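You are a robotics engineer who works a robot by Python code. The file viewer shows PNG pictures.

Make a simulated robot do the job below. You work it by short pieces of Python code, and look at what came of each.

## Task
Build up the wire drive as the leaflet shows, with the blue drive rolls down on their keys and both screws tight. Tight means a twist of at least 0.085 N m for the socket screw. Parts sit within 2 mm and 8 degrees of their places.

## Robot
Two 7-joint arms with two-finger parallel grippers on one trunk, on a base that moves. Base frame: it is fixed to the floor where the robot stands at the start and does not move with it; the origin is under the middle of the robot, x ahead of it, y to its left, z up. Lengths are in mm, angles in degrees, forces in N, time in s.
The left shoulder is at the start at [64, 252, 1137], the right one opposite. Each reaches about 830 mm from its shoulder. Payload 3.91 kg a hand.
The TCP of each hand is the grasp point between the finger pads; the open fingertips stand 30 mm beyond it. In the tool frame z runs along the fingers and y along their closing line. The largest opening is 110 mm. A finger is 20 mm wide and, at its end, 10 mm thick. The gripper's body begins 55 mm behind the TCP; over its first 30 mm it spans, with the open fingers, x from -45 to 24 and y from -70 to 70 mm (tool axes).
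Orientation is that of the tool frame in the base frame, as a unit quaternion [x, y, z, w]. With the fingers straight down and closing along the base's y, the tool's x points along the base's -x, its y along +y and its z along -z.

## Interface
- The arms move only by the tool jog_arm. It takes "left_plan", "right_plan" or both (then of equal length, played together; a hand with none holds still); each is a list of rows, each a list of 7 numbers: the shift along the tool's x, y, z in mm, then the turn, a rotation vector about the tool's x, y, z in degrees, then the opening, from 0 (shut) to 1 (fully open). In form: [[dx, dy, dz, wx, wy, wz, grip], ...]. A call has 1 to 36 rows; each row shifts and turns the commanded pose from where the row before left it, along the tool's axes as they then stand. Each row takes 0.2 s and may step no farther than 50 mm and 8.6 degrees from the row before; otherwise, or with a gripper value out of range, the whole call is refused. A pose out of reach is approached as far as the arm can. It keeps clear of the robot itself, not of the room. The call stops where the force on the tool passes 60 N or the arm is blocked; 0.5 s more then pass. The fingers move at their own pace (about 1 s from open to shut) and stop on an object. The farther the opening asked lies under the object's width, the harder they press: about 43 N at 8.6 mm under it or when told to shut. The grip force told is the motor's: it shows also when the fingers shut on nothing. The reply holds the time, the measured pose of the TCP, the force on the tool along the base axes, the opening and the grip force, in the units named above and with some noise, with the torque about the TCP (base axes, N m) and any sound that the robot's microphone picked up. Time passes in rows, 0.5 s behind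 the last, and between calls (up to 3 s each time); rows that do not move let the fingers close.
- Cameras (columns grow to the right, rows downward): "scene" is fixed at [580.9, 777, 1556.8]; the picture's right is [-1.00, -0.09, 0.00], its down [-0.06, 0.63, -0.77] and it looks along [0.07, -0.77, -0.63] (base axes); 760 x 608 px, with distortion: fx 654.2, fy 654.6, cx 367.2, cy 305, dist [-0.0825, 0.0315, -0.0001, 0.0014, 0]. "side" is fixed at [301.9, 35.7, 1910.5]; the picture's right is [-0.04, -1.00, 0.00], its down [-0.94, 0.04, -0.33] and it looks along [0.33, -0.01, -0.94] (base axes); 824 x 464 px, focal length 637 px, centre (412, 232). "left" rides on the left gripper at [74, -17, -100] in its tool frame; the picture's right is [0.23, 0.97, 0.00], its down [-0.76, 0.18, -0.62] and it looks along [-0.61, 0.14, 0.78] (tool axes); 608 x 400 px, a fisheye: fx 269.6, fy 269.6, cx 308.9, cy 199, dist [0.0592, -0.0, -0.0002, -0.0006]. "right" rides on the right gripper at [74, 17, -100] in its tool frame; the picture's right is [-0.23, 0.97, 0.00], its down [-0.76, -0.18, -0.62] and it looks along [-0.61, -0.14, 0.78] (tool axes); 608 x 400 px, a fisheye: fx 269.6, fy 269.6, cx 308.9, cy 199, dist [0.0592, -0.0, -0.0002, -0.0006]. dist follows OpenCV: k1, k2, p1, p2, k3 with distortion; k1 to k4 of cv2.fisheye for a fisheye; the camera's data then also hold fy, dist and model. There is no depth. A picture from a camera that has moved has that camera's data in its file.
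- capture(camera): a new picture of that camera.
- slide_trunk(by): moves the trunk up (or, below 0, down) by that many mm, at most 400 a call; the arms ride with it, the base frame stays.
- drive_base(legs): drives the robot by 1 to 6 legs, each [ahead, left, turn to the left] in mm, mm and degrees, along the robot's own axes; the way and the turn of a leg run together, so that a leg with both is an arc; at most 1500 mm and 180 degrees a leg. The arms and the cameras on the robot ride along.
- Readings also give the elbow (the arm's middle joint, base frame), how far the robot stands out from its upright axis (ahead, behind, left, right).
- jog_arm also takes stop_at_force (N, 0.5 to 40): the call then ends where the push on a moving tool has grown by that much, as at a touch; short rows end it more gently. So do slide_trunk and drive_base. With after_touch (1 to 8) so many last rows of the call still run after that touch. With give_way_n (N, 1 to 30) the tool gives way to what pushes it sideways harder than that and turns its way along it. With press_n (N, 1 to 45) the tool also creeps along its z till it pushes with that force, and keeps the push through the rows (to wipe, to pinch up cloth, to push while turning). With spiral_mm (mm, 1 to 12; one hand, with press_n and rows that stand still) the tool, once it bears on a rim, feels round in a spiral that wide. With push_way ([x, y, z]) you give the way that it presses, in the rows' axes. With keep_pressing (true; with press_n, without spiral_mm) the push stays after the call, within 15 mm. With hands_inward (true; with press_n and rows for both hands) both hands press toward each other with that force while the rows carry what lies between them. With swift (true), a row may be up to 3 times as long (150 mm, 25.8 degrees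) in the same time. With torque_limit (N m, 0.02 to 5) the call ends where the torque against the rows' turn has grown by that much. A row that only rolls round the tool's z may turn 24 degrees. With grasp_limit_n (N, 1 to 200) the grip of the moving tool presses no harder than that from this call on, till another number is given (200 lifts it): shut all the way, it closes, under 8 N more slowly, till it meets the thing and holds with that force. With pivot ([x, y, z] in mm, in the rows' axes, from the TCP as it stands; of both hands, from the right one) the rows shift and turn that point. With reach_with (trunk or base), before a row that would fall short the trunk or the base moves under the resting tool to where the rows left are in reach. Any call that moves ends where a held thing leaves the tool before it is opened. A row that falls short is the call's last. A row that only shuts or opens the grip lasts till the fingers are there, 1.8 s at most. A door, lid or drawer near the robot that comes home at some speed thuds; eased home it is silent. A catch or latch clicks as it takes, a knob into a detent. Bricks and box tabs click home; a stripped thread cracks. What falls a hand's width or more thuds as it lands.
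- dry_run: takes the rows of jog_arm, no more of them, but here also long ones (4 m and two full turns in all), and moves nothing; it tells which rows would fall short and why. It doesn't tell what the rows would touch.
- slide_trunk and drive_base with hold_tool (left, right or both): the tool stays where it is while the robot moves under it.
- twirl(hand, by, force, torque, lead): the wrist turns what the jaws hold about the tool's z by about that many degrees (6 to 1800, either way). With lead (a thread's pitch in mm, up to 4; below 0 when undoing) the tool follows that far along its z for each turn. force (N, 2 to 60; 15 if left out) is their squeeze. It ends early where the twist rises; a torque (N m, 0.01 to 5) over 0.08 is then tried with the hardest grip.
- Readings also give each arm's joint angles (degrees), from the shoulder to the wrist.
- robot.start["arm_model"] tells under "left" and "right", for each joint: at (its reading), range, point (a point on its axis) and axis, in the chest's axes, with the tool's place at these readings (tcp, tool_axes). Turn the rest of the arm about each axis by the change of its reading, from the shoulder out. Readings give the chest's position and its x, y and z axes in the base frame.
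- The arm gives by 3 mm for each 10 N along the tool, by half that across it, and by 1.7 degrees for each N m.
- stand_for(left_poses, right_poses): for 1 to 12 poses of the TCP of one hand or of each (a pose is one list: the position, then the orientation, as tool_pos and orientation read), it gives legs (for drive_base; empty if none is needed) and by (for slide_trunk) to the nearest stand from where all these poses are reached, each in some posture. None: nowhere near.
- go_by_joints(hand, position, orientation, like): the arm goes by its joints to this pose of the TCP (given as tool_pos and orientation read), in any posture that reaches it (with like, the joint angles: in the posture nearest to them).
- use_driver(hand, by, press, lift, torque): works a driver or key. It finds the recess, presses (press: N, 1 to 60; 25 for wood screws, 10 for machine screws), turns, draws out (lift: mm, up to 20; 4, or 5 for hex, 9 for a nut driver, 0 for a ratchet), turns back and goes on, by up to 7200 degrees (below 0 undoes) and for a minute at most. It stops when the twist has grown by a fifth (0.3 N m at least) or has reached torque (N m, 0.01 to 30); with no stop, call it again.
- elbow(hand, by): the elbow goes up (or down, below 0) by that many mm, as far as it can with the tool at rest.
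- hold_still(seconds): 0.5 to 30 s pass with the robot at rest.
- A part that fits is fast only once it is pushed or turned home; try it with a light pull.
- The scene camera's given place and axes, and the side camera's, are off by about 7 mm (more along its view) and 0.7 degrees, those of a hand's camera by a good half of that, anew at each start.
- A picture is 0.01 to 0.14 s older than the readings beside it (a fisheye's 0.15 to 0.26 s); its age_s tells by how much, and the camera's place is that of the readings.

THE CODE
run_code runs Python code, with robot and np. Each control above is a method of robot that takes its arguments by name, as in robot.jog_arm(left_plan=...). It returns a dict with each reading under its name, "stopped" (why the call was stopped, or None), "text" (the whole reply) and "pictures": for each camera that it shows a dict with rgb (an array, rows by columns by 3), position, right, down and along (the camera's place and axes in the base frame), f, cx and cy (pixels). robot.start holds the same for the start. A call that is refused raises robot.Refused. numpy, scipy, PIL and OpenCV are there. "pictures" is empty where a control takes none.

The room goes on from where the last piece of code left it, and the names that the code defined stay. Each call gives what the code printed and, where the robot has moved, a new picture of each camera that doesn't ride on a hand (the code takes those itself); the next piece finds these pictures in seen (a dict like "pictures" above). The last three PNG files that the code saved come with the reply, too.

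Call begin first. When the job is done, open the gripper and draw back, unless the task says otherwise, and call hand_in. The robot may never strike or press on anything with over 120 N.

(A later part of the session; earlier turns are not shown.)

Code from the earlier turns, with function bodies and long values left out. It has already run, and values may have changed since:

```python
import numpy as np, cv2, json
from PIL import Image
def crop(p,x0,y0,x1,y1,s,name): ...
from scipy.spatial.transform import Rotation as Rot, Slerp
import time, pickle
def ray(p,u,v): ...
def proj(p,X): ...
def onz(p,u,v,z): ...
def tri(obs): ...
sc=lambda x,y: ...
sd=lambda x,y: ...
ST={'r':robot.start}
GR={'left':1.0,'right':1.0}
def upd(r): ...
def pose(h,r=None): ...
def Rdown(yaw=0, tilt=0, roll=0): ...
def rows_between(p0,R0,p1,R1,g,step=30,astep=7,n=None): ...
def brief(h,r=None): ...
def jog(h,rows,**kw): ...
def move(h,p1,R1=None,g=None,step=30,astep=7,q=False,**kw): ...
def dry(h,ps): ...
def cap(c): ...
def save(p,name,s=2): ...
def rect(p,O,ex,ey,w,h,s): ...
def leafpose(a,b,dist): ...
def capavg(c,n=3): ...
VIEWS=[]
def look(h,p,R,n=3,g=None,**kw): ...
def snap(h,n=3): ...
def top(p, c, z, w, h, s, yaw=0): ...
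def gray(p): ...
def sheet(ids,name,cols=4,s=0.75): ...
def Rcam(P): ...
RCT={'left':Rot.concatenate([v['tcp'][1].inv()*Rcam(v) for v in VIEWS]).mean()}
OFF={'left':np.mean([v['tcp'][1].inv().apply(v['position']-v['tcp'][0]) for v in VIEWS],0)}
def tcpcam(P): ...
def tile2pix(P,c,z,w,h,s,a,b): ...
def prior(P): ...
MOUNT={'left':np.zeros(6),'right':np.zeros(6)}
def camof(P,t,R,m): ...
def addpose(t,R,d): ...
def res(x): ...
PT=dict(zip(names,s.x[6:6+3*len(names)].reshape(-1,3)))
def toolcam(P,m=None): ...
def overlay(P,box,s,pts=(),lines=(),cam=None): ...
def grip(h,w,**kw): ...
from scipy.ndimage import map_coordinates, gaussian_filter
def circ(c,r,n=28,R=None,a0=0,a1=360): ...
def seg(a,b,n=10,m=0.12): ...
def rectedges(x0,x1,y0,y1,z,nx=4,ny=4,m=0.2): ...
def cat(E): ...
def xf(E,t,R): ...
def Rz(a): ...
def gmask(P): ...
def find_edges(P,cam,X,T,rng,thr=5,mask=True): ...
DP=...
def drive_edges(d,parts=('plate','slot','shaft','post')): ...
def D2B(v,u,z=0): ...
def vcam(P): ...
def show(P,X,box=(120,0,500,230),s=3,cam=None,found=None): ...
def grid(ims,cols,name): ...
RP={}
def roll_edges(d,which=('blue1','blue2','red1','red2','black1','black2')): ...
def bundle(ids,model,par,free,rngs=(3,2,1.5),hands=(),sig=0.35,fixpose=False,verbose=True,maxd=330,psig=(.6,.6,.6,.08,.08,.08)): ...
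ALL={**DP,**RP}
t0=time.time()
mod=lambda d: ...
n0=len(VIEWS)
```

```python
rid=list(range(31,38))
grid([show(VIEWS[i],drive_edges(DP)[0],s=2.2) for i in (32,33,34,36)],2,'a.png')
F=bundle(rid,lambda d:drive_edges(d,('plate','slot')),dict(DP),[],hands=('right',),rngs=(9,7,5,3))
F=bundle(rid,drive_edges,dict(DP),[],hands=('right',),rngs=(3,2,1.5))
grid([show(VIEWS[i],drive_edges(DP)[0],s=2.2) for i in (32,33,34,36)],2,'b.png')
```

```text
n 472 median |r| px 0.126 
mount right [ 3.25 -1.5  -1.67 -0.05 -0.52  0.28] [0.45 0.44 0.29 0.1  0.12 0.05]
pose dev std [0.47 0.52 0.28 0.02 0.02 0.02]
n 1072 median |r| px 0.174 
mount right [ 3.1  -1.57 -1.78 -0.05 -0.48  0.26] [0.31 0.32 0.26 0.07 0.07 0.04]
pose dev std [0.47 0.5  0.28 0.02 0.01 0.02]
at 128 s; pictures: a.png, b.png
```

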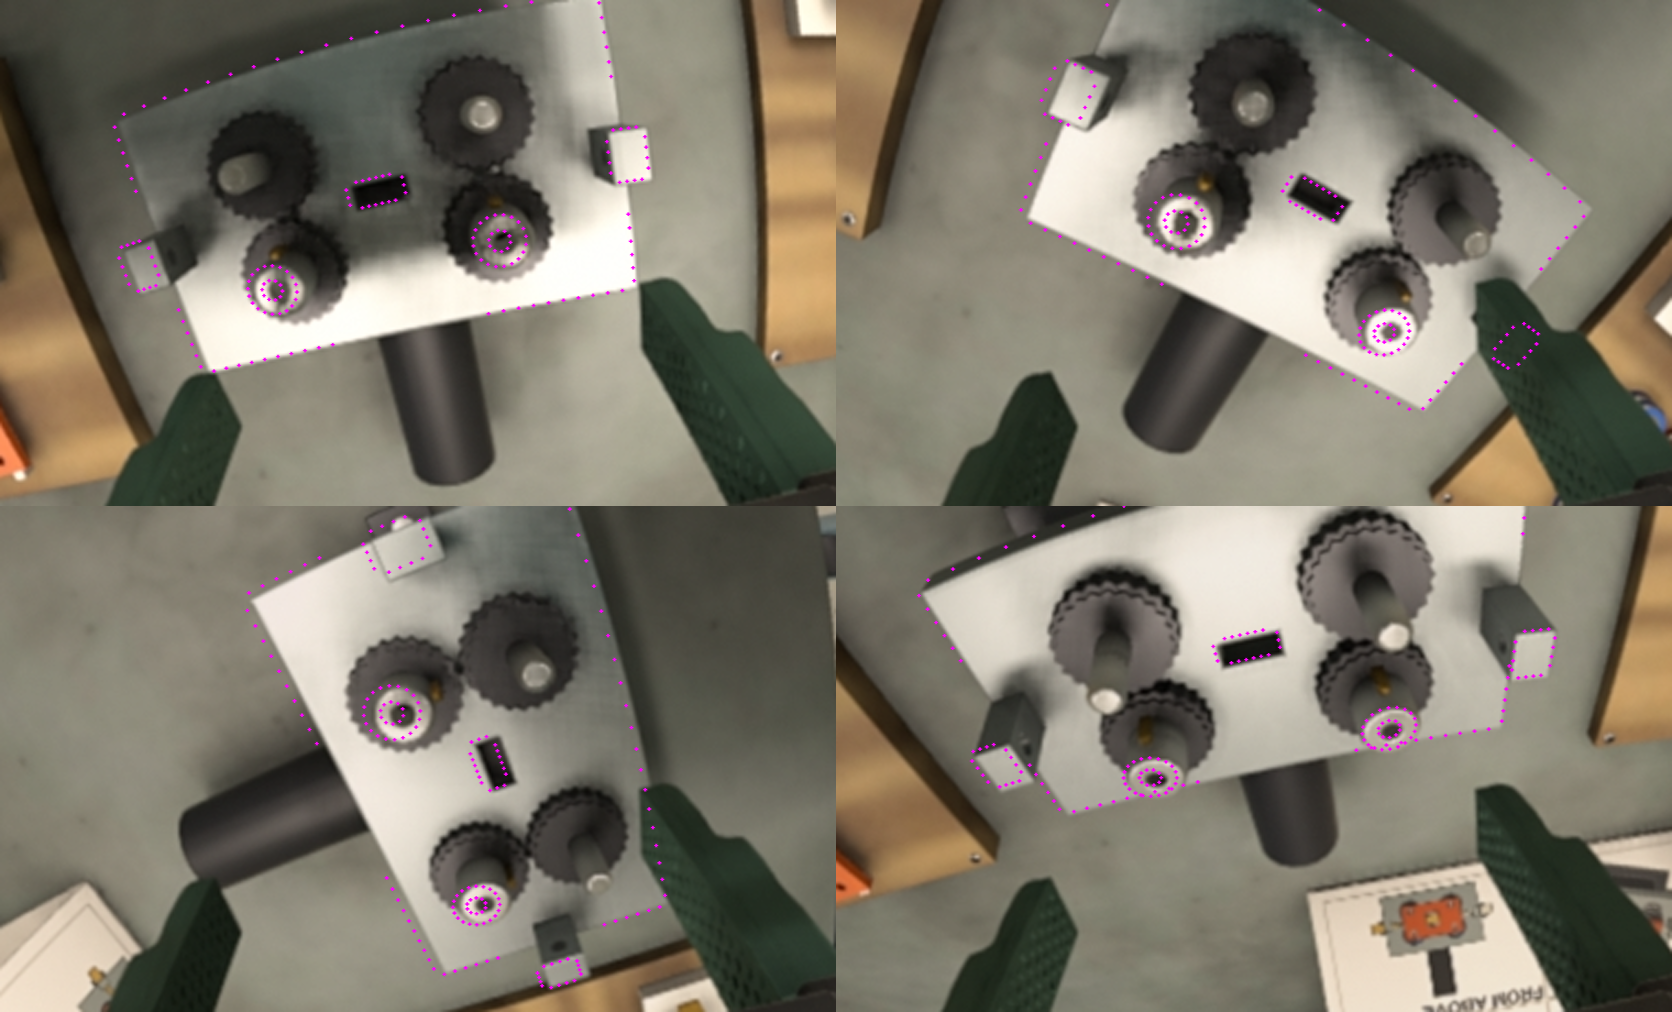

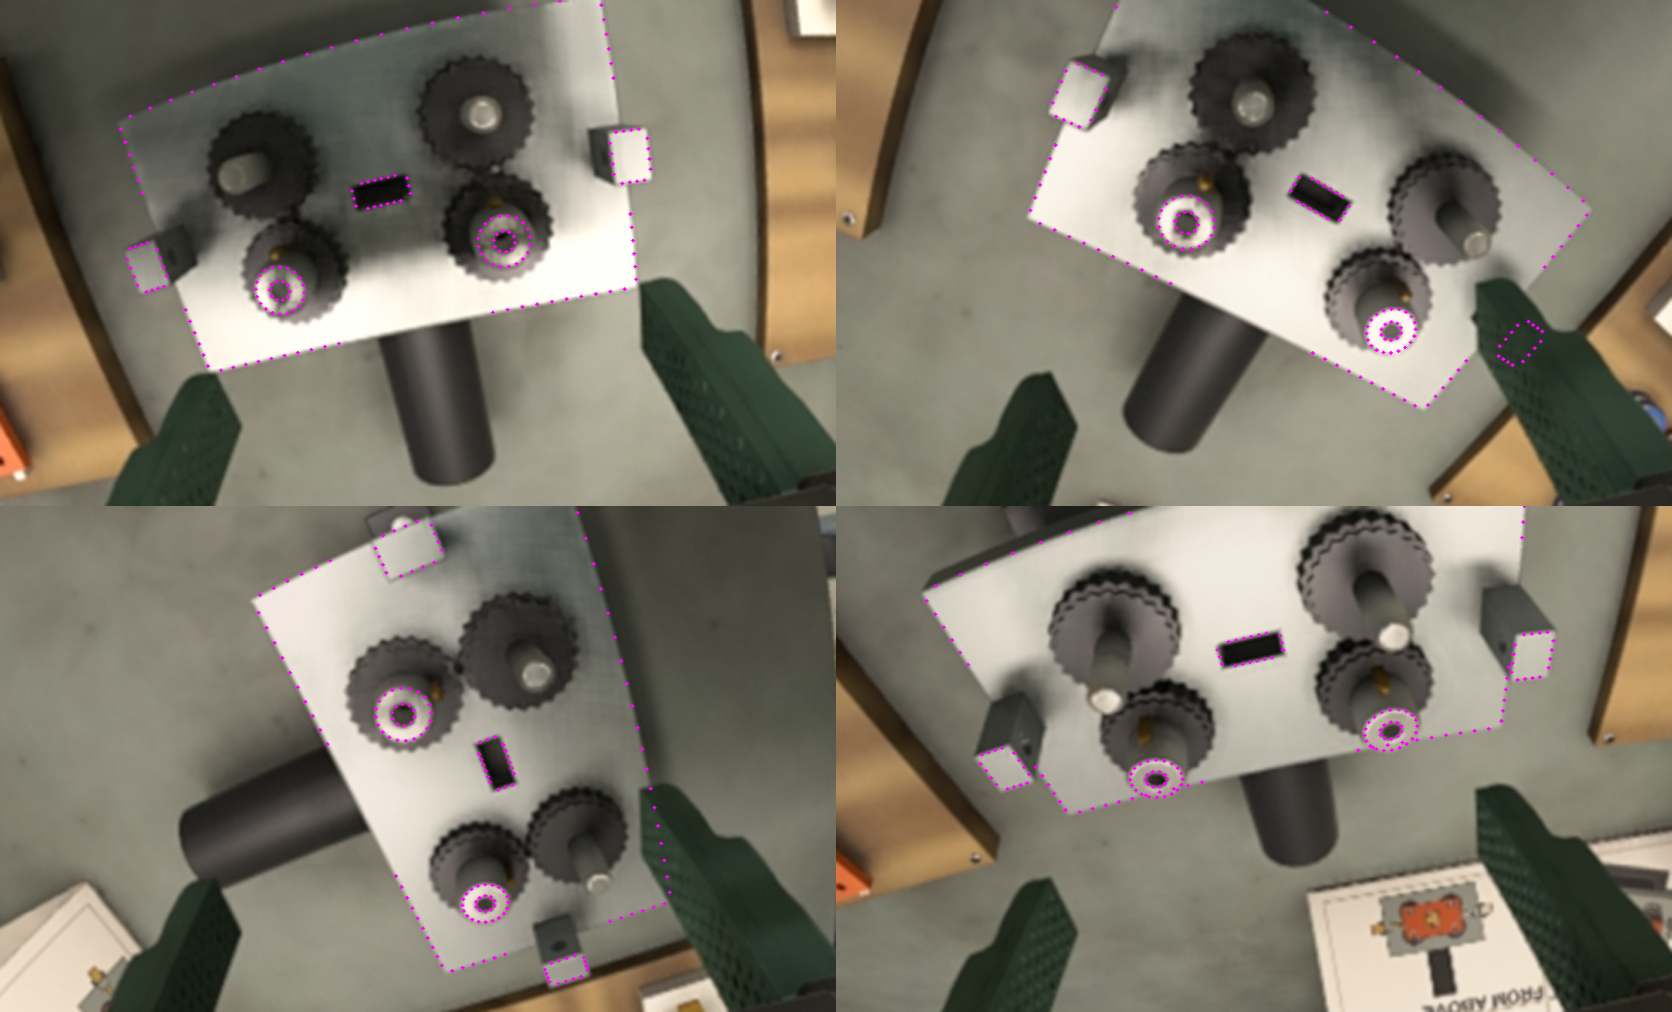

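```python
EX=dict(qu=35.,qv=-19.,qh=35.,qr=3.8,gh=8.,gr=17.,oz=17.,ov=0.,orr=3.)
def extra_edges(d,parts=('pin','hole')):
    E=[]
    if 'pin' in parts: E+=[circ((d['qv'],s*d['qu'],d['qh']),d['qr'],14) for s in(1,-1)]
    if 'hole' in parts: E+=[circ((d['ov'],s*70.2,d['oz']),d['orr'],12,R=Rot.from_euler('x',90,degrees=True)) for s in(1,-1)]
    return xf(cat(E),D2B(0,0),Rz(DP['yaw']))
dv=[0,9,10,11,12,13,14,15,16,17,21]+rid
bundle(dv,lambda d:extra_edges(d,('pin',)),EX,['qu','qv','qh','qr'],fixpose=True,rngs=(3,2,1.5))
def dtop(P,v,u,z,w,h,s): return top(vcam(P),D2B(v,u),DP['z']+z,w,h,s,DP['yaw'])
def cross(im,s,step=5):
    im=im.copy(); h,w=im.shape[:2]; cv2.line(im,(w//2,0),(w//2,h),(255,0,255),1); cv2.line(im,(0,h//2),(w,h//2),(255,0,255),1)
    for k in range(-20,21):
        cv2.line(im,(int(w//2+k*step*s),h//2-3),(int(w//2+k*step*s),h//2+3),(255,0,255),1); cv2.line(im,(w//2-3,int(h//2+k*step*s)),(w//2+3,int(h//2+k*step*s)),(255,0,255),1)
    return im
ims=[cross(dtop(VIEWS[i],19,u,20,44,44,6),6) for u in(35,-35) for i in(0,10,11,13,33,34)]
ims+=[cross(top(vcam(VIEWS[i]),(RP[n+'x'],RP[n+'y']),RP['rz'],44,44,6),6) for n in('blue1','blue2') for i in(1,2,3,4,7,8)]
grid(ims,6,'a.png')
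def dface(P,O,ex,w,h,s):
    ex=Rz(DP['yaw']).apply(ex); ey=np.array([0,0,-1.]); return rect(vcam(P),O-ex*w/2-ey*h/2,ex,ey,w,h,s)
ims=[cross(dface(VIEWS[i],D2B(0,u,15),[1,0,0],30,40,7),7) for i,u in[(9,-70.2),(12,-70.2),(16,70.2),(15,-70.2),(34,-70.2),(31,70.2),(31,-81.9),(9,81.9)]]
ims2=[cross(dface(VIEWS[21],D2B(v,u,20),[0,-1,0],60,40,7),7) for v,u in[(-19,35),(-19,-35),(-37,35),(9,35)]]
Image.fromarray(np.vstack([np.hstack(ims),np.hstack(ims2)])).save('b.png')
```

```text
n 431 median |r| px 0.266 qu=35.02(0.04) qv=-18.66(0.04) qh=35.62(0.08) qr=3.53(0.03)
at 128 s; pictures: a.png, b.png
```

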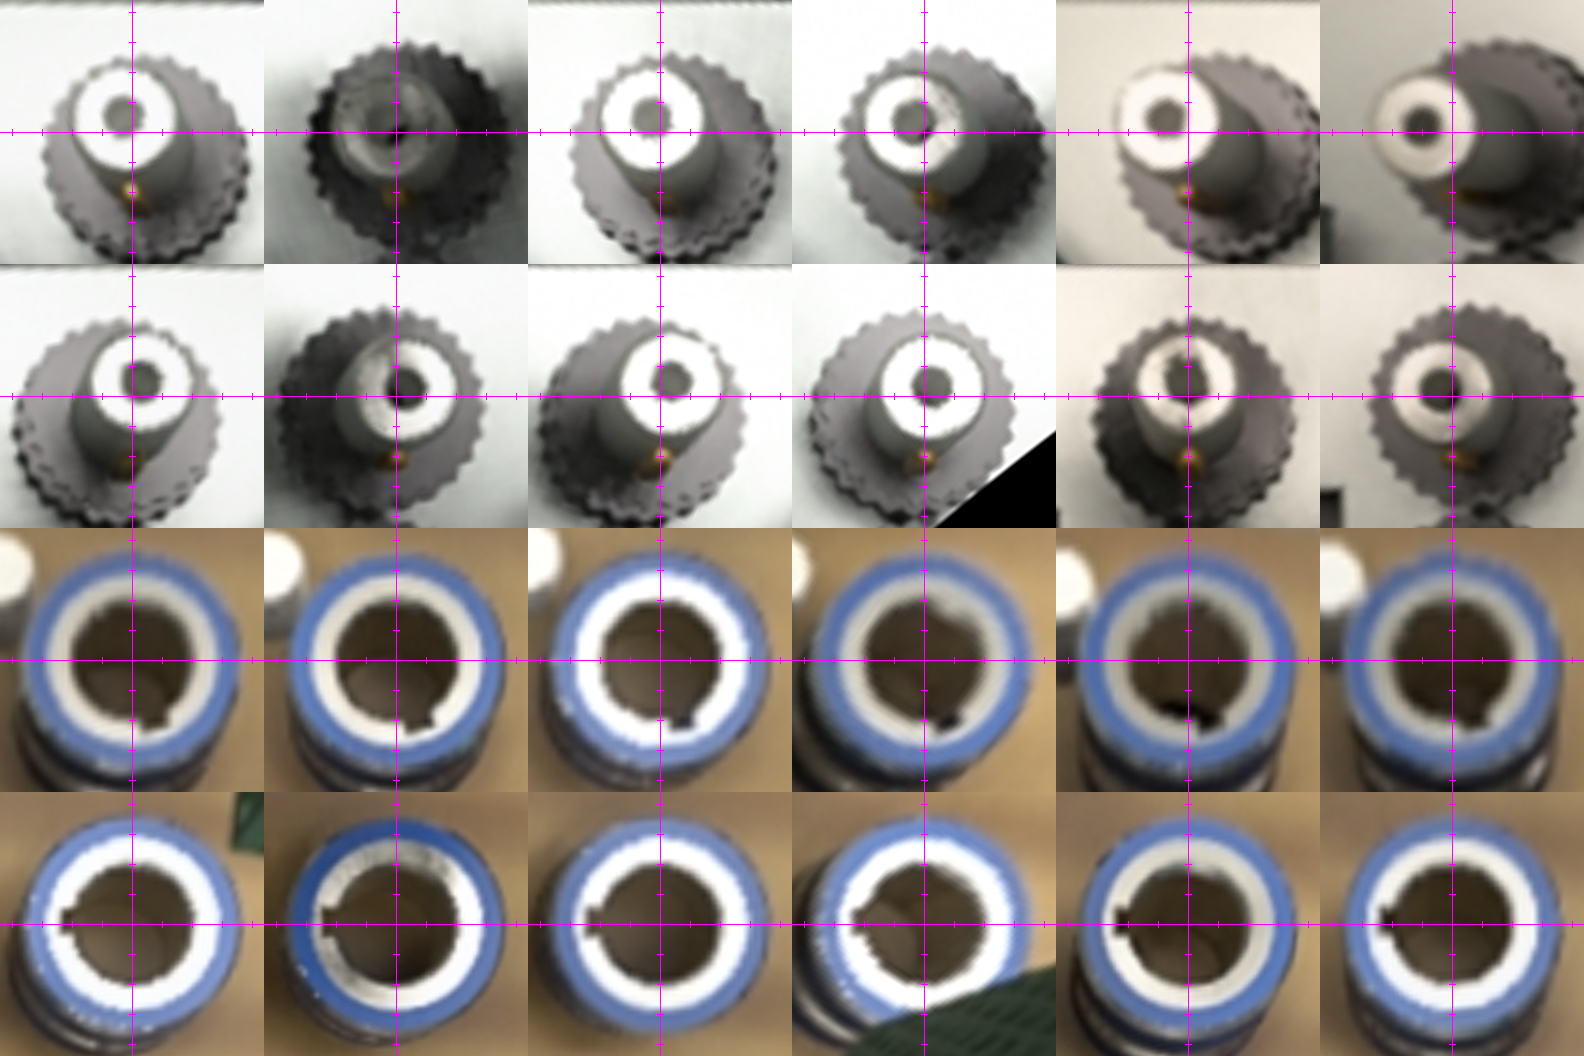

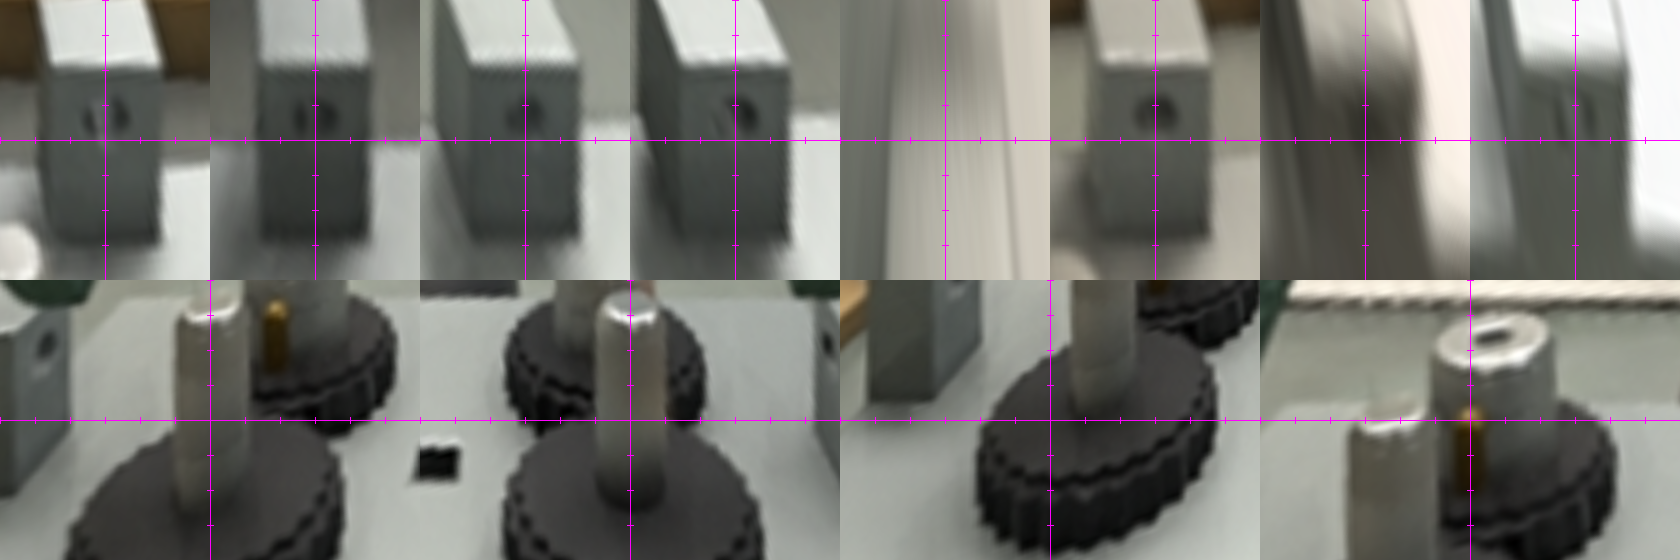

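```python
def polar(P,cam,c,R,r0,r1):
    a=np.radians(np.arange(0,360,1.)); rr=np.linspace(r0,r1,4)
    X=np.stack([np.cos(a)[:,None]*rr,np.sin(a)[:,None]*rr,0*a[:,None]*rr],-1).reshape(-1,3); uv=proj(cam,R.apply(X)+c)
    return map_coordinates(gray(P),[uv[:,1],uv[:,0]],order=3).reshape(360,4).mean(1)
def keyang(pr,g):
    idx=(np.arange(-28,29)+int(g))%360; y=pr[idx]; base=np.linspace(y[:5].mean(),y[-5:].mean(),len(y)); w=np.clip(1-y/base,0,None); w=np.clip(w-0.3*w.max(),0,None)
    return int(g)+(w*np.arange(-28,29)).sum()/w.sum()
for n,g in(('blue1',200),('blue2',87)):
    print(n,np.array([keyang(polar(VIEWS[i],vcam(VIEWS[i]),np.array([RP[n+'x'],RP[n+'y'],RP['rz']]),Rot.identity(),10.8,11.8),g) for i in(1,2,3,4,7,8)]))
for lst in ([(1,56,20),(4,43,22),(5,44,16),(6,66,11),(8,62,27)],[(1,11,384),(6,19,374),(8,17,392),(7,21,391)]):
    print(tri([(vcam(VIEWS[i]),*tile2pix(VIEWS[i],(690,280),880,200,200,2,a,b)) for i,a,b in lst]))
def loc(h,edges,n=2,rngs=(3.5,2,1.5),P=None,v=False):
    P=P or snap(h,n); F=bundle([P['id']],lambda d:edges,{},[],rngs=rngs,verbose=v); P['nf']=len(F[0][0]); P['F']=F[0]; return P
def ypr(R): return (R*Rot.from_quat([0,1,0,0]).inv()).as_euler('ZYX',degrees=True)*[1,-1,1]
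def servo(h,p,R,edges,tol=0.3,atol=0.2,it=5,v=True,step=10):
    p=np.array(p,float)
    for i in range(it+1):
        P=loc(h,edges); t,Q=P['est']; d=p-t; a=np.degrees((Q.inv()*R).as_rotvec())
        if v: print(' view',P['id'],'n',P['nf'],'err',d,a,'est-prior',t-prior(P)[0])
        if (np.abs(d).max()<tol and np.abs(a).max()<atol) or i==it: return P
        r=jog(h,rows_between(t,Q,p,R,GR[h],step,5))
        if r['stopped']: print(r['text']); return P
def shift(h,d,step=10,g=None,R=None,q=False,pad=0,**kw):
    p0,R0=pose(h); rows=rows_between(p0,R0,p0+np.array(d,float),R0 if R is None else R*R0,GR[h] if g is None else g,step,6)
    rows+=[[0,0,0,0,0,0,rows[-1][6]]]*pad
    r=jog(h,rows,**kw)
    if not q: brief(h)
    return r
R1=Rdown(20,0)
move('left',[RP['blue1x'],RP['blue1y'],960],R1,g=48/110)
move('left',[RP['blue1x'],RP['blue1y'],925],R1)
P=servo('left',[RP['blue1x'],RP['blue1y'],918],R1,roll_edges(RP))
Image.fromarray(show(P,roll_edges(RP)[0],s=4)).save('a.png')
```

```text
blue1 [199.68 199.95 199.42 200.41 198.99 200.21]
blue2 [87.15 88.   88.01 87.25 87.95 86.87]
(array([801.04, 363.36, 861.61]), [0.21, 0.3, 0.22, 0.44, 0.34])
(array([595.46, 390.06, 862.38]), [0.26, 0.27, 0.16, 0.23])
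left t 129.7 p [744.6 239.7 958.1] yaw/tilt/roll [20.28 -0.19  0.27] F [0.7, 0.0, 0.7] M [0.0, 0.0, 0.02] open 47.8 gf 0.0 stop None []
left t 130.4 p [743.6 243.  924.6] yaw/tilt/roll [19.7   0.15  0.21] F [-0.5, -0.6, -1.2] M [-0.03, 0.0, 0.0] open 47.8 gf 0.0 stop None []
 view 38 n 152 err [-0.07 -1.46 -7.13] [ 0.07  0.25 -0.32] est-prior [-0.58 -0.65 -0.62]
 view 39 n 155 err [ 0.46  0.42 -1.01] [-0.26 -0.35  0.23] est-prior [-0.07 -0.39 -0.65]
 view 40 n 155 err [0.71 0.64 0.01] [0.11 0.27 0.18] est-prior [-0.72 -0.72 -0.33]
 view 41 n 153 err [ 0.03  0.2  -0.25] [ 0.21 -0.12 -0.3 ] est-prior [-0.04 -0.39  0.08]
 view 42 n 153 err [ 0.   -0.59  0.41] [-0.22 -0.02 -0.02] est-prior [-0.06 -0.42 -0.38]
 view 43 n 156 err [-0.11  0.56  0.44] [-0.18  0.01  0.  ] est-prior [-0.15 -0.56 -0.4 ]
at 137 s; pictures: scene, side, a.png
```

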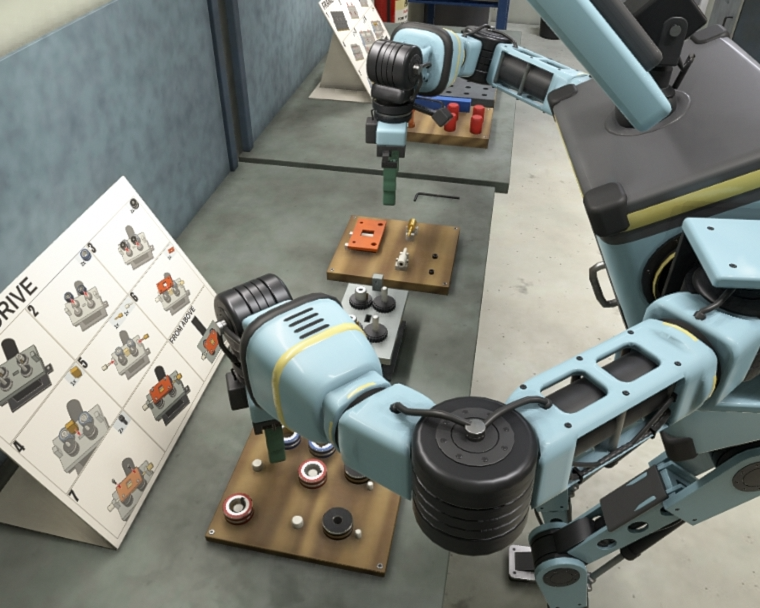

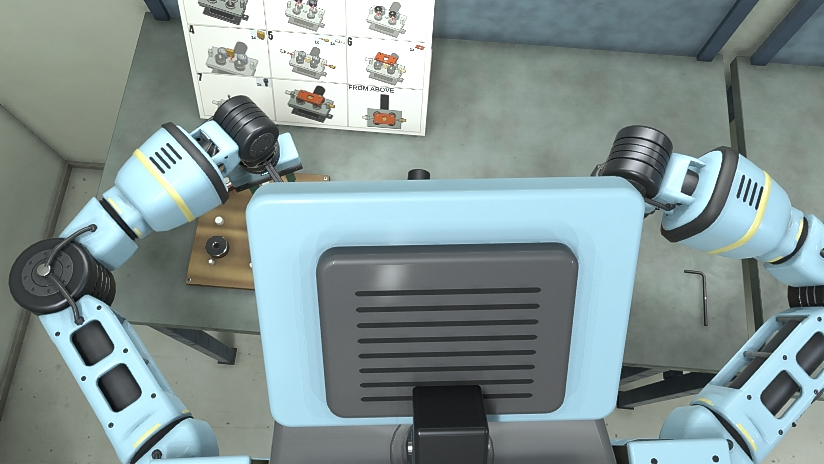

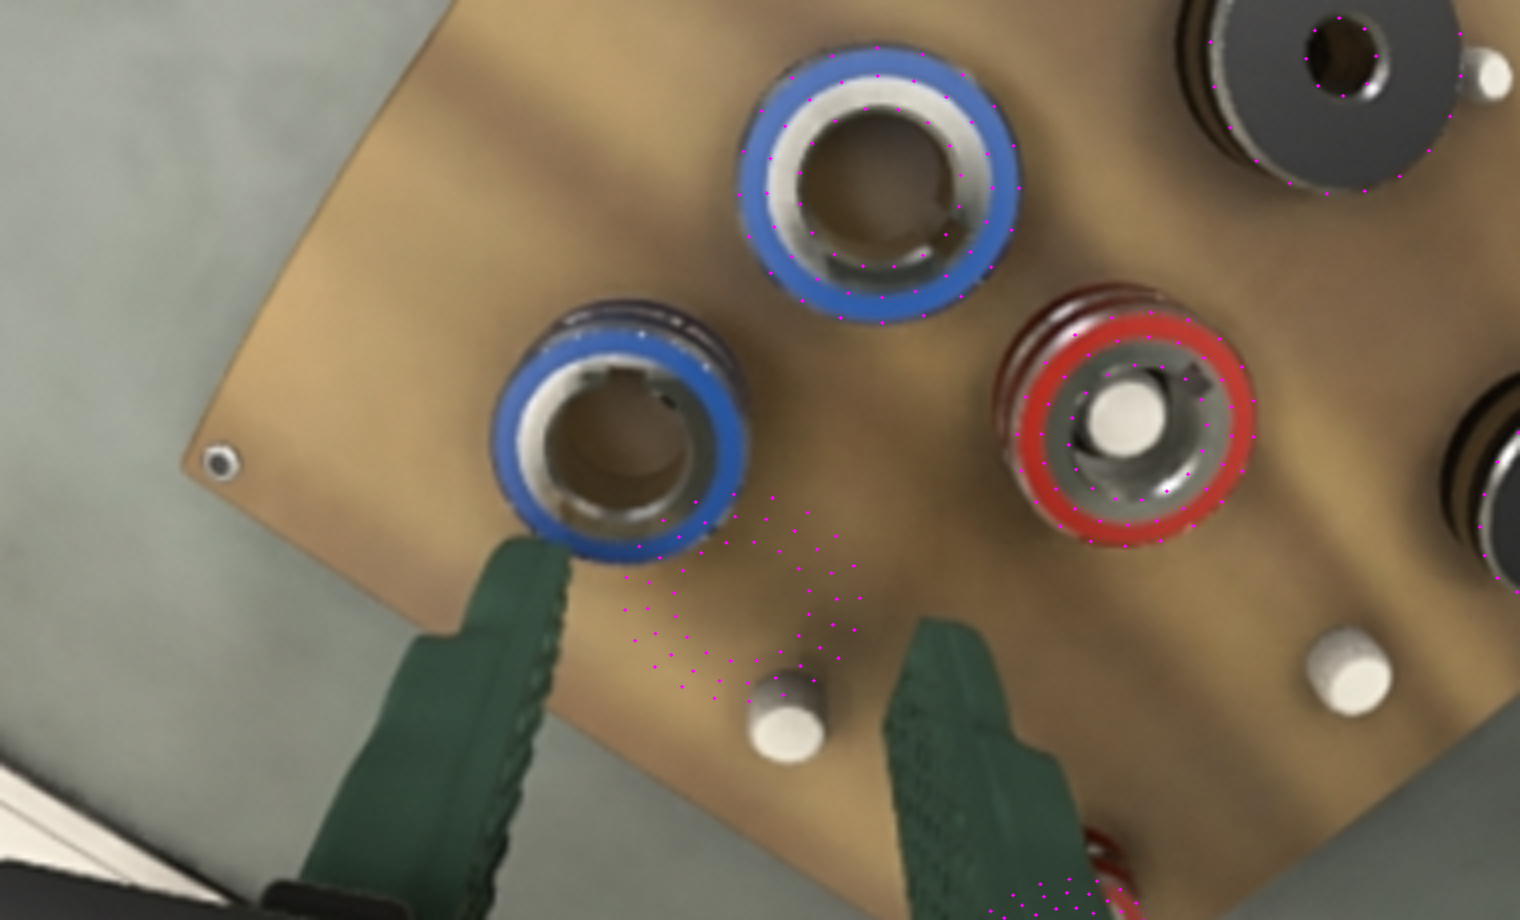

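```python
grid([top(vcam(VIEWS[i]),(720,240),878,140,140,3) for i in (2,38,39,40,41,42,43)]+[top(vcam(loc('left',roll_edges(RP,('blue2','red2','black2','black1')))),(720,240),878,140,140,3)],4,'a.png')
print(ST['r']['text'])
print([ (i,VIEWS[i]['est'][0].round(1).tolist()) for i in range(38,45)])
```

```text
time: 137.3
left_tool_pos: [743.1, 241.0, 919.9]
left_orientation: [-0.173, 0.985, -0.002, 0.0]
left_force: [0.3, -0.7, 0.8]
left_mean force: [-0.25, -0.1, -0.01]
left_moment: [0.0, -0.01, 0.01]
left_opening: 47.8
left_grip_force: 0.1
left_joint angles: [115.9, 42.7, -93.4, 91.5, 89.3, -85.9, 69.2]
left_elbow: [522.5, 453.3, 1132.5]
right_tool_pos: [619.1, -260.2, 1022.6]
right_orientation: [0.002, 1.0, -0.002, 0.003]
right_force: [-0.5, 0.5, -0.1]
right_mean force: [-0.19, 0.35, 0.37]
right_moment: [0.0, -0.01, -0.01]
right_opening: 110.0
right_grip_force: 0.1
right_joint angles: [118.3, 56.6, -77.8, 119.8, -82.8, 101.3, -116.1]
right_elbow: [459.3, -514.0, 1146.5]
trunk travel left (down, up): [-400.0, 114.0]
robot x, y, heading: [190.4, 2.5, -0.1]
stands out: [605.0, 291.0, 525.0, 583.0]
chest position: [235.8, 0.1, 1145.2]
chest axes: [[0.8927, -0.0037, -0.4506], [0.0042, 1.0, 0.0], [0.4506, -0.0019, 0.8927]]
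[(38, [744.0, 243.2, 925.1]), (39, [743.5, 241.3, 919.0]), (40, [743.2, 241.1, 918.0]), (41, [743.9, 241.6, 918.3]), (42, [743.9, 242.3, 917.6]), (43, [744.1, 241.2, 917.6]), (44, [744.0, 241.2, 918.8])]
at 137 s; pictures: scene, side, a.png
```

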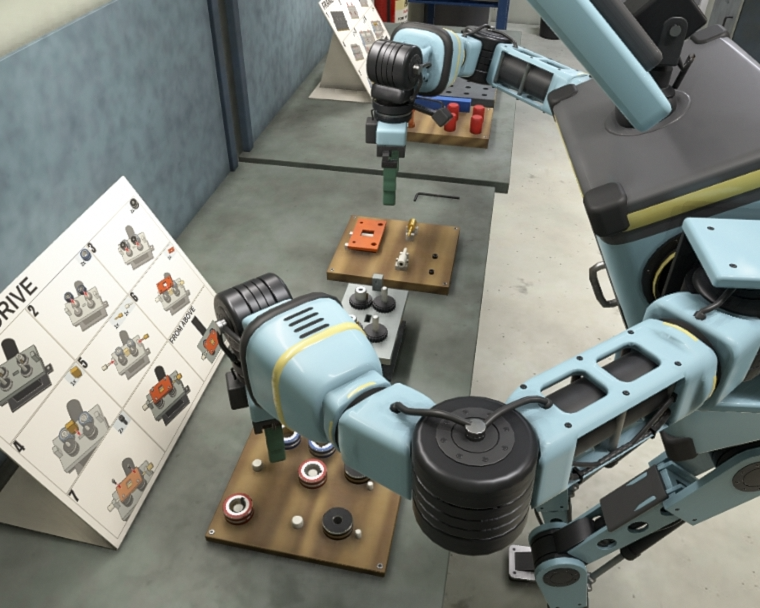

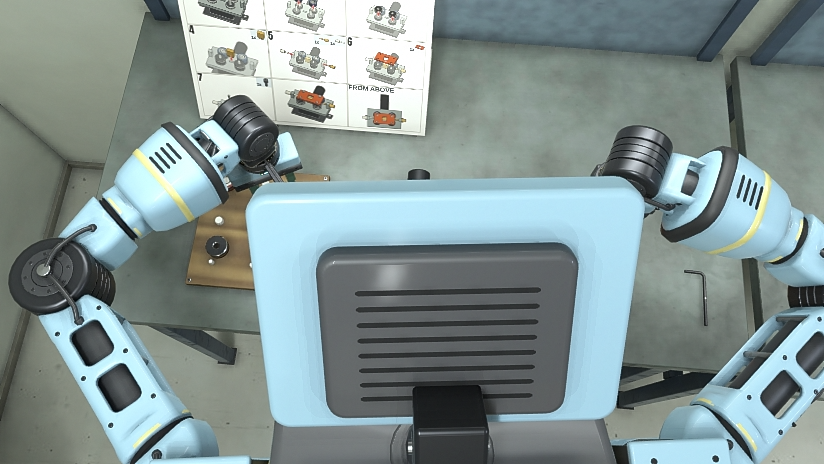

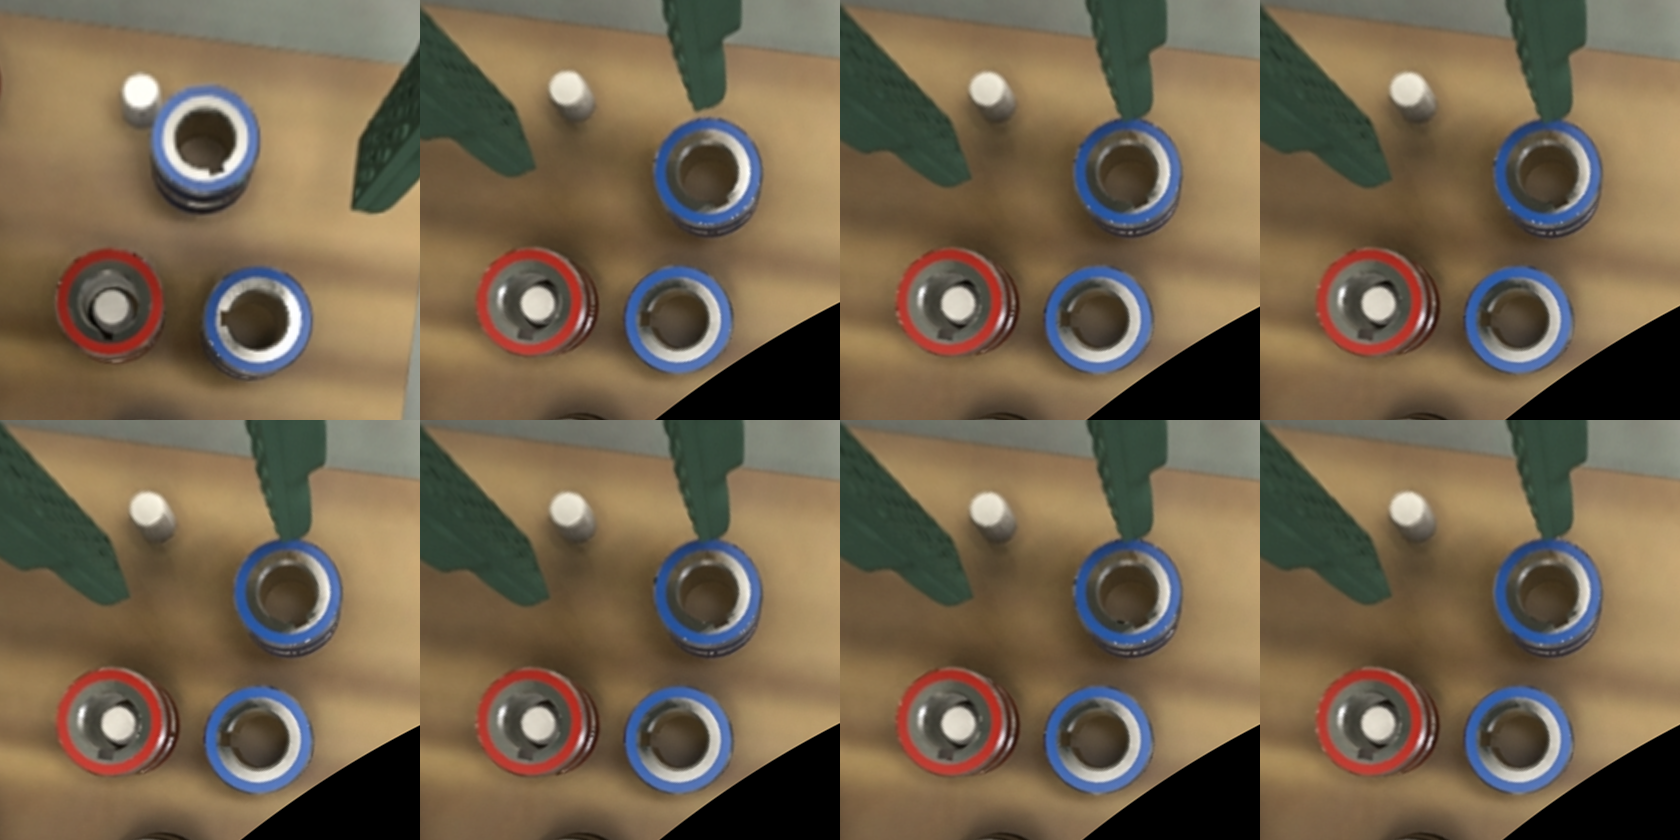

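```python
KNOWN=('time','left_','right_','trunk travel','robot x','stands out','chest ')
def extra(r): return [l for l in r['text'].split('\n') if l.strip() and not l.startswith(KNOWN)]
def brief(h,r=None):
    r=r or ST['r']; p,R=pose(h,r)
    print(h,'t',r.get('time'),'p',p,'ypr',ypr(R),'F',r[h+'_force'],r.get(h+'_mean force',''),'M',r[h+'_moment'],'open',r[h+'_opening'],'gf',r[h+'_grip_force'],'stop',r['stopped'],extra(r))
def upd(r):
    if 'left_tool_pos' in r: ST['r']=r
    x=extra(r)
    if x: print('   >>',r.get('time'),x)
    return r
RP['blue1x'],RP['blue1y']=732.3,214.3
others=lambda *n: roll_edges(RP,[k for k in ONB if k not in n])
ONB=['blue1','blue2','red1','red2','black1','black2']
ids=[]
for p,yaw in [([735,215,960],0),([770,240,945],-5),([732,214,930],20)]:
    move('left',p,Rdown(yaw,0),g=60/110,q=True); P=loc('left',others('blue1')); ids.append(P['id'])
bundle(ids,lambda d:roll_edges(d,['blue1']),RP,['blue1x','blue1y'],fixpose=True)
print(np.array([keyang(polar(VIEWS[i],vcam(VIEWS[i]),np.array([RP['blue1x'],RP['blue1y'],RP['rz']]),Rot.identity(),10.8,11.8),200) for i in ids]))
grid([cross(top(vcam(VIEWS[i]),(RP['blue1x'],RP['blue1y']),RP['rz'],60,60,8),8) for i in ids],3,'a.png')
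```

```text
>> 138.4 ["left joints allow a turn about the tool's z of: [220.0, -120.0]"]
   >> 139.9 ["left joints allow a turn about the tool's z of: [210.0, -130.0]"]
   >> 141.7 ["left joints allow a turn about the tool's z of: [240.0, -90.0]"]
n 156 median |r| px 0.149 blue1x=732.81(0.06) blue1y=214.22(0.06)
[203.49 202.8  203.69]
at 142 s; pictures: scene, side, a.png
```

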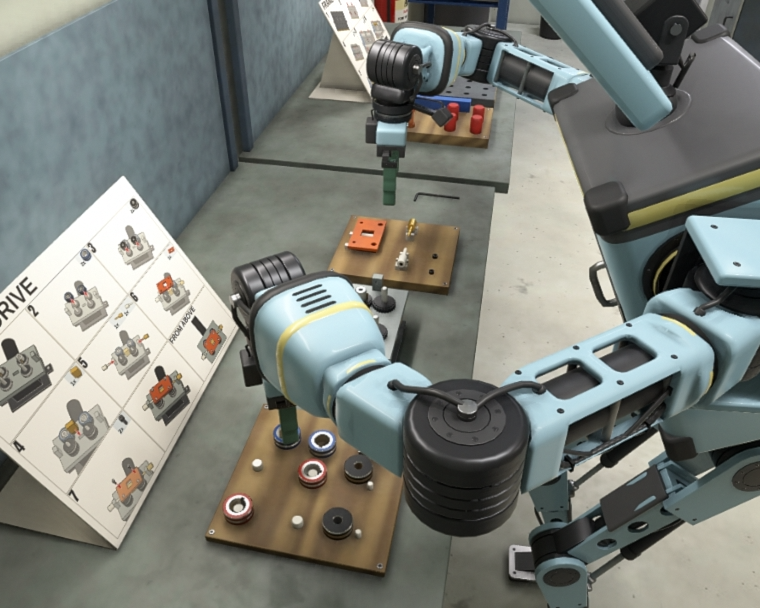

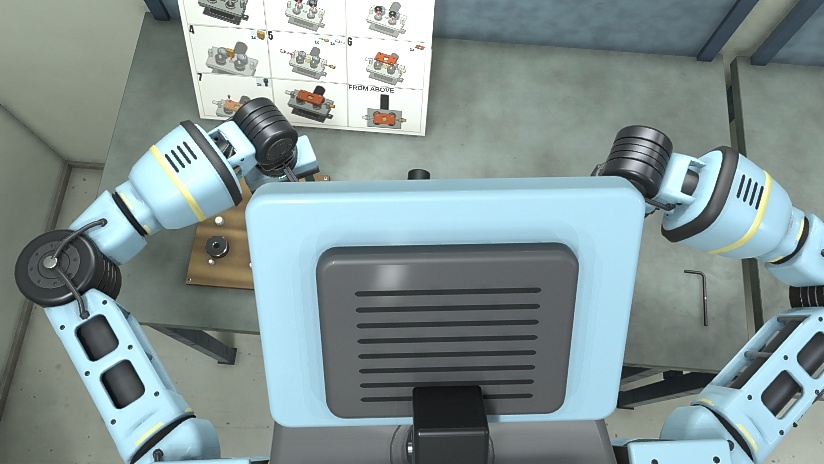

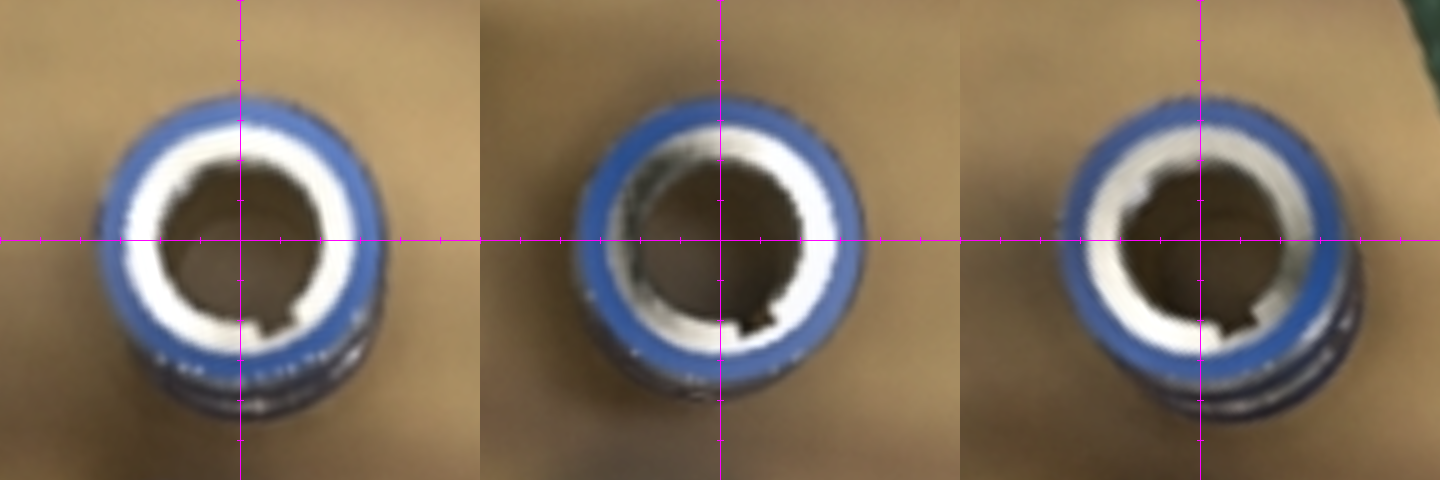

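```python
KNOWN=KNOWN+('left joints allow','right joints allow')
R1=Rdown(23.3,0); c=[RP['blue1x'],RP['blue1y']]
grip('left',50)
P=servo('left',c+[915],R1,others(),tol=0.7,atol=0.4,it=3)
r=shift('left',np.array(c+[896])-P['est'][0],step=5,stop_at_force=5)
P=servo('left',c+[895.5],R1,others(),tol=0.6,atol=0.4,it=2)
Image.fromarray(show(P,others()[0],s=4)).save('a.png')
```

```text
view 48 n 204 err [  0.98   1.2  -13.94] [ 0.27  0.05 -3.31] est-prior [ 0.49 -0.25 -0.27]
 view 49 n 195 err [0.31 0.81 0.38] [ 0.25 -0.04 -0.03] est-prior [-0.32 -1.53 -0.84]
 view 50 n 201 err [-0.06 -0.06  0.16] [-0.23 -0.16 -0.06] est-prior [ 0.2  -0.55 -0.75]
left t 147.2 p [733.1 216.5 897.1] ypr [23.32 -0.16 -0.2 ] F [0.3, 0.6, 0.3]  M [0.0, -0.04, -0.01] open 50.8 gf 0.0 stop None []
 view 51 n 206 err [-0.63 -1.31 -1.18] [-0.19 -0.15 -0.07] est-prior [-0.28 -0.71 -0.32]
 view 52 n 203 err [-0.04  0.78  0.09] [-0.08  0.27 -0.07] est-prior [ 0.09 -0.43 -0.37]
 view 53 n 202 err [ 0.07 -0.24  0.33] [-0.06  0.29 -0.09] est-prior [ 0.01 -0.37 -0.28]
at 150 s; pictures: scene, side, a.png
```

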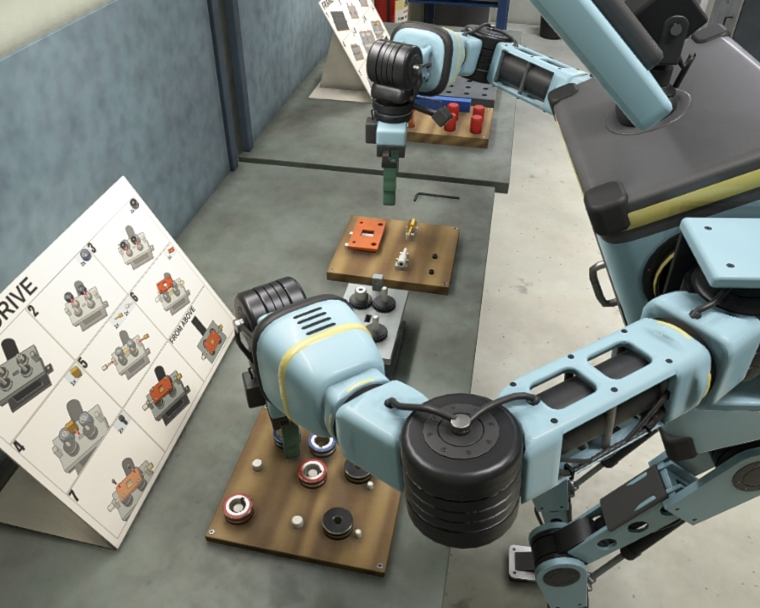

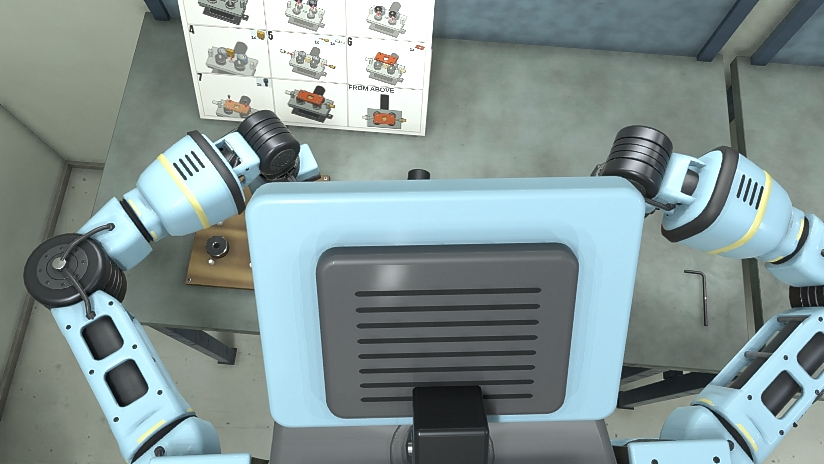

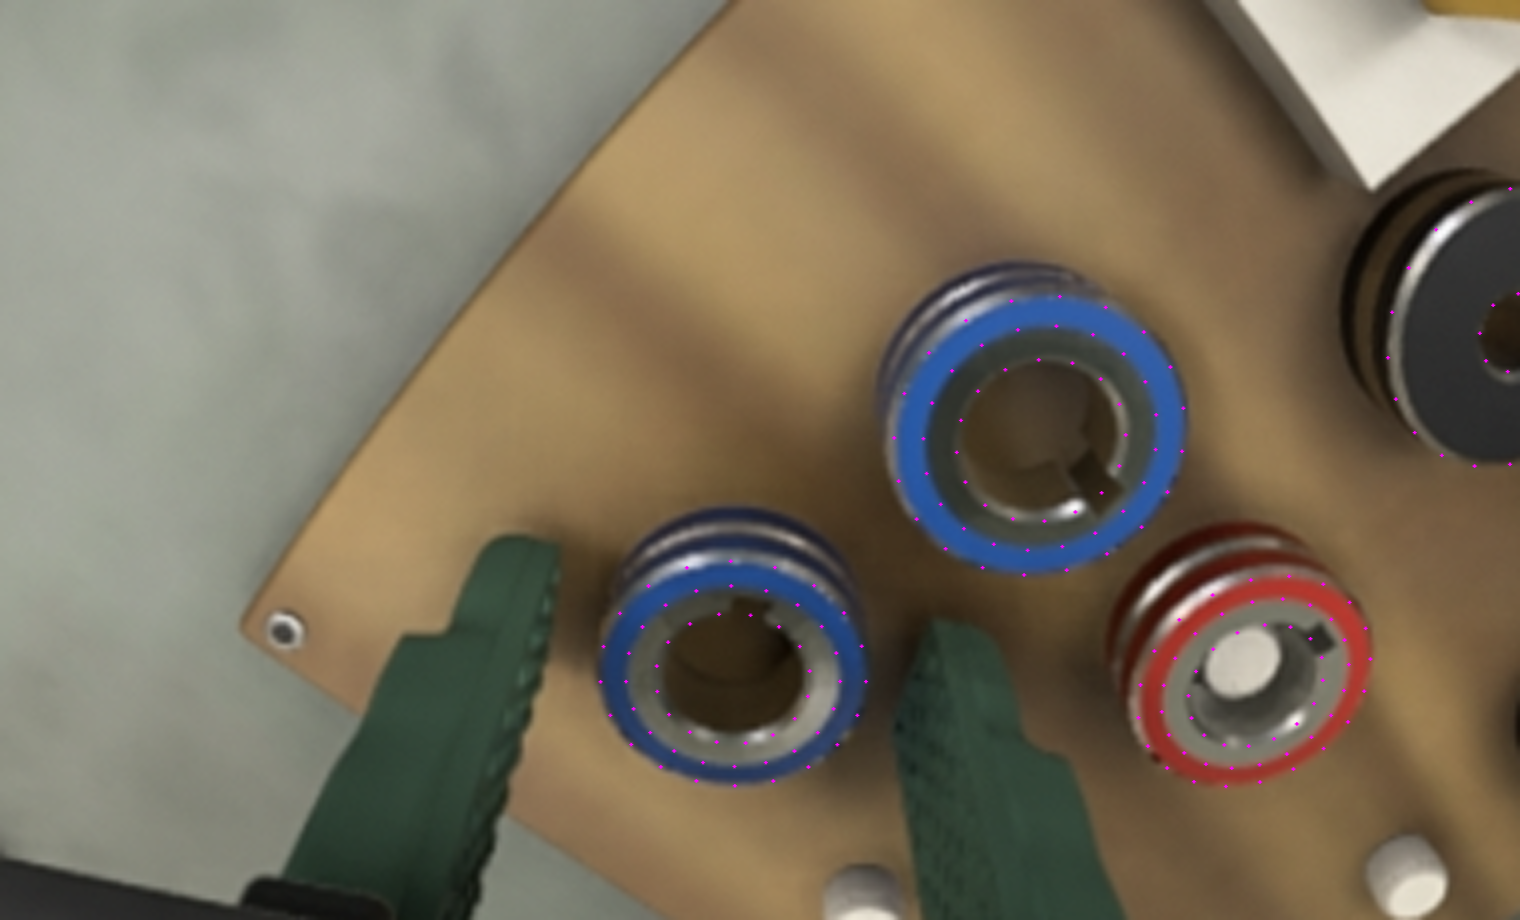

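```python
grip('left',0,grasp_limit_n=30); brief('left')
shift('left',[0,0,15],step=5); shift('left',[0,0,75],step=20)
def inhand(P):
    Q={k:v for k,v in P.items() if k not in('F',)}; Q['est']=(np.zeros(3),Rot.identity()); Q['id']=len(VIEWS); VIEWS.append(Q); return Q
def held_roll(d,black=False):
    R=Rot.from_euler('xy',[d['ax'],d['ay']],degrees=True); c=(d['x'],d['y'],d['z'])
    if black: return cat([circ(c,RP['kr'],48,R),circ(c,RP['kb'],16,R)])
    return cat([circ(c,RP['rr'],48,R),circ(c,RP['rw'],48,R),circ(c,RP['rb'],24,R)])
P=snap('left'); Q=inhand(P); HR=dict(x=0.,y=0.,z=17.3,ax=0.,ay=0.)
bundle([Q['id']],held_roll,HR,['x','y'],fixpose=True)
HR2=dict(HR); bundle([Q['id']],held_roll,HR2,list(HR2),fixpose=True)
print('key',keyang(polar(Q,vcam(Q),np.array([HR['x'],HR['y'],HR['z']]),Rot.identity(),10.8,11.8),0))
Image.fromarray(np.hstack([show(Q,held_roll(HR)[0],box=(240,100,370,230),s=6),cross(rect(vcam(Q),np.array([HR['x']+26,HR['y']-26,HR['z']]),np.array([0,1.,0]),np.array([-1.,0,0]),52,52,15),15)])).save('a.png')
```

```text
left t 151.4 p [732.7 214.9 895.4] ypr [23.32 -0.31  0.18] F [0.0, -0.9, 0.1] [-0.04, 0.1, 0.13] M [0.02, -0.05, -0.01] open 35.2 gf 25.3 stop None []
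left t 152.5 p [732.5 214.5 910.9] ypr [23.32 -0.31  0.18] F [-0.7, 0.4, -0.4]  M [0.0, 0.01, 0.0] open 35.2 gf 25.4 stop None []
left t 153.7 p [732.2 213.3 987.1] ypr [23.32 -0.31  0.18] F [-0.2, -1.1, 0.0]  M [0.01, -0.02, 0.02] open 35.2 gf 25.0 stop None []
n 97 median |r| px 0.303 x=0.02(0.07) y=-0.06(0.07)
n 95 median |r| px 0.117 x=-0.24(0.43) y=-0.03(0.11) z=17.73(0.72) ax=-0.04(0.71) ay=1.26(0.80)
key 20.033831869579558
at 154 s; pictures: scene, side, a.png
```

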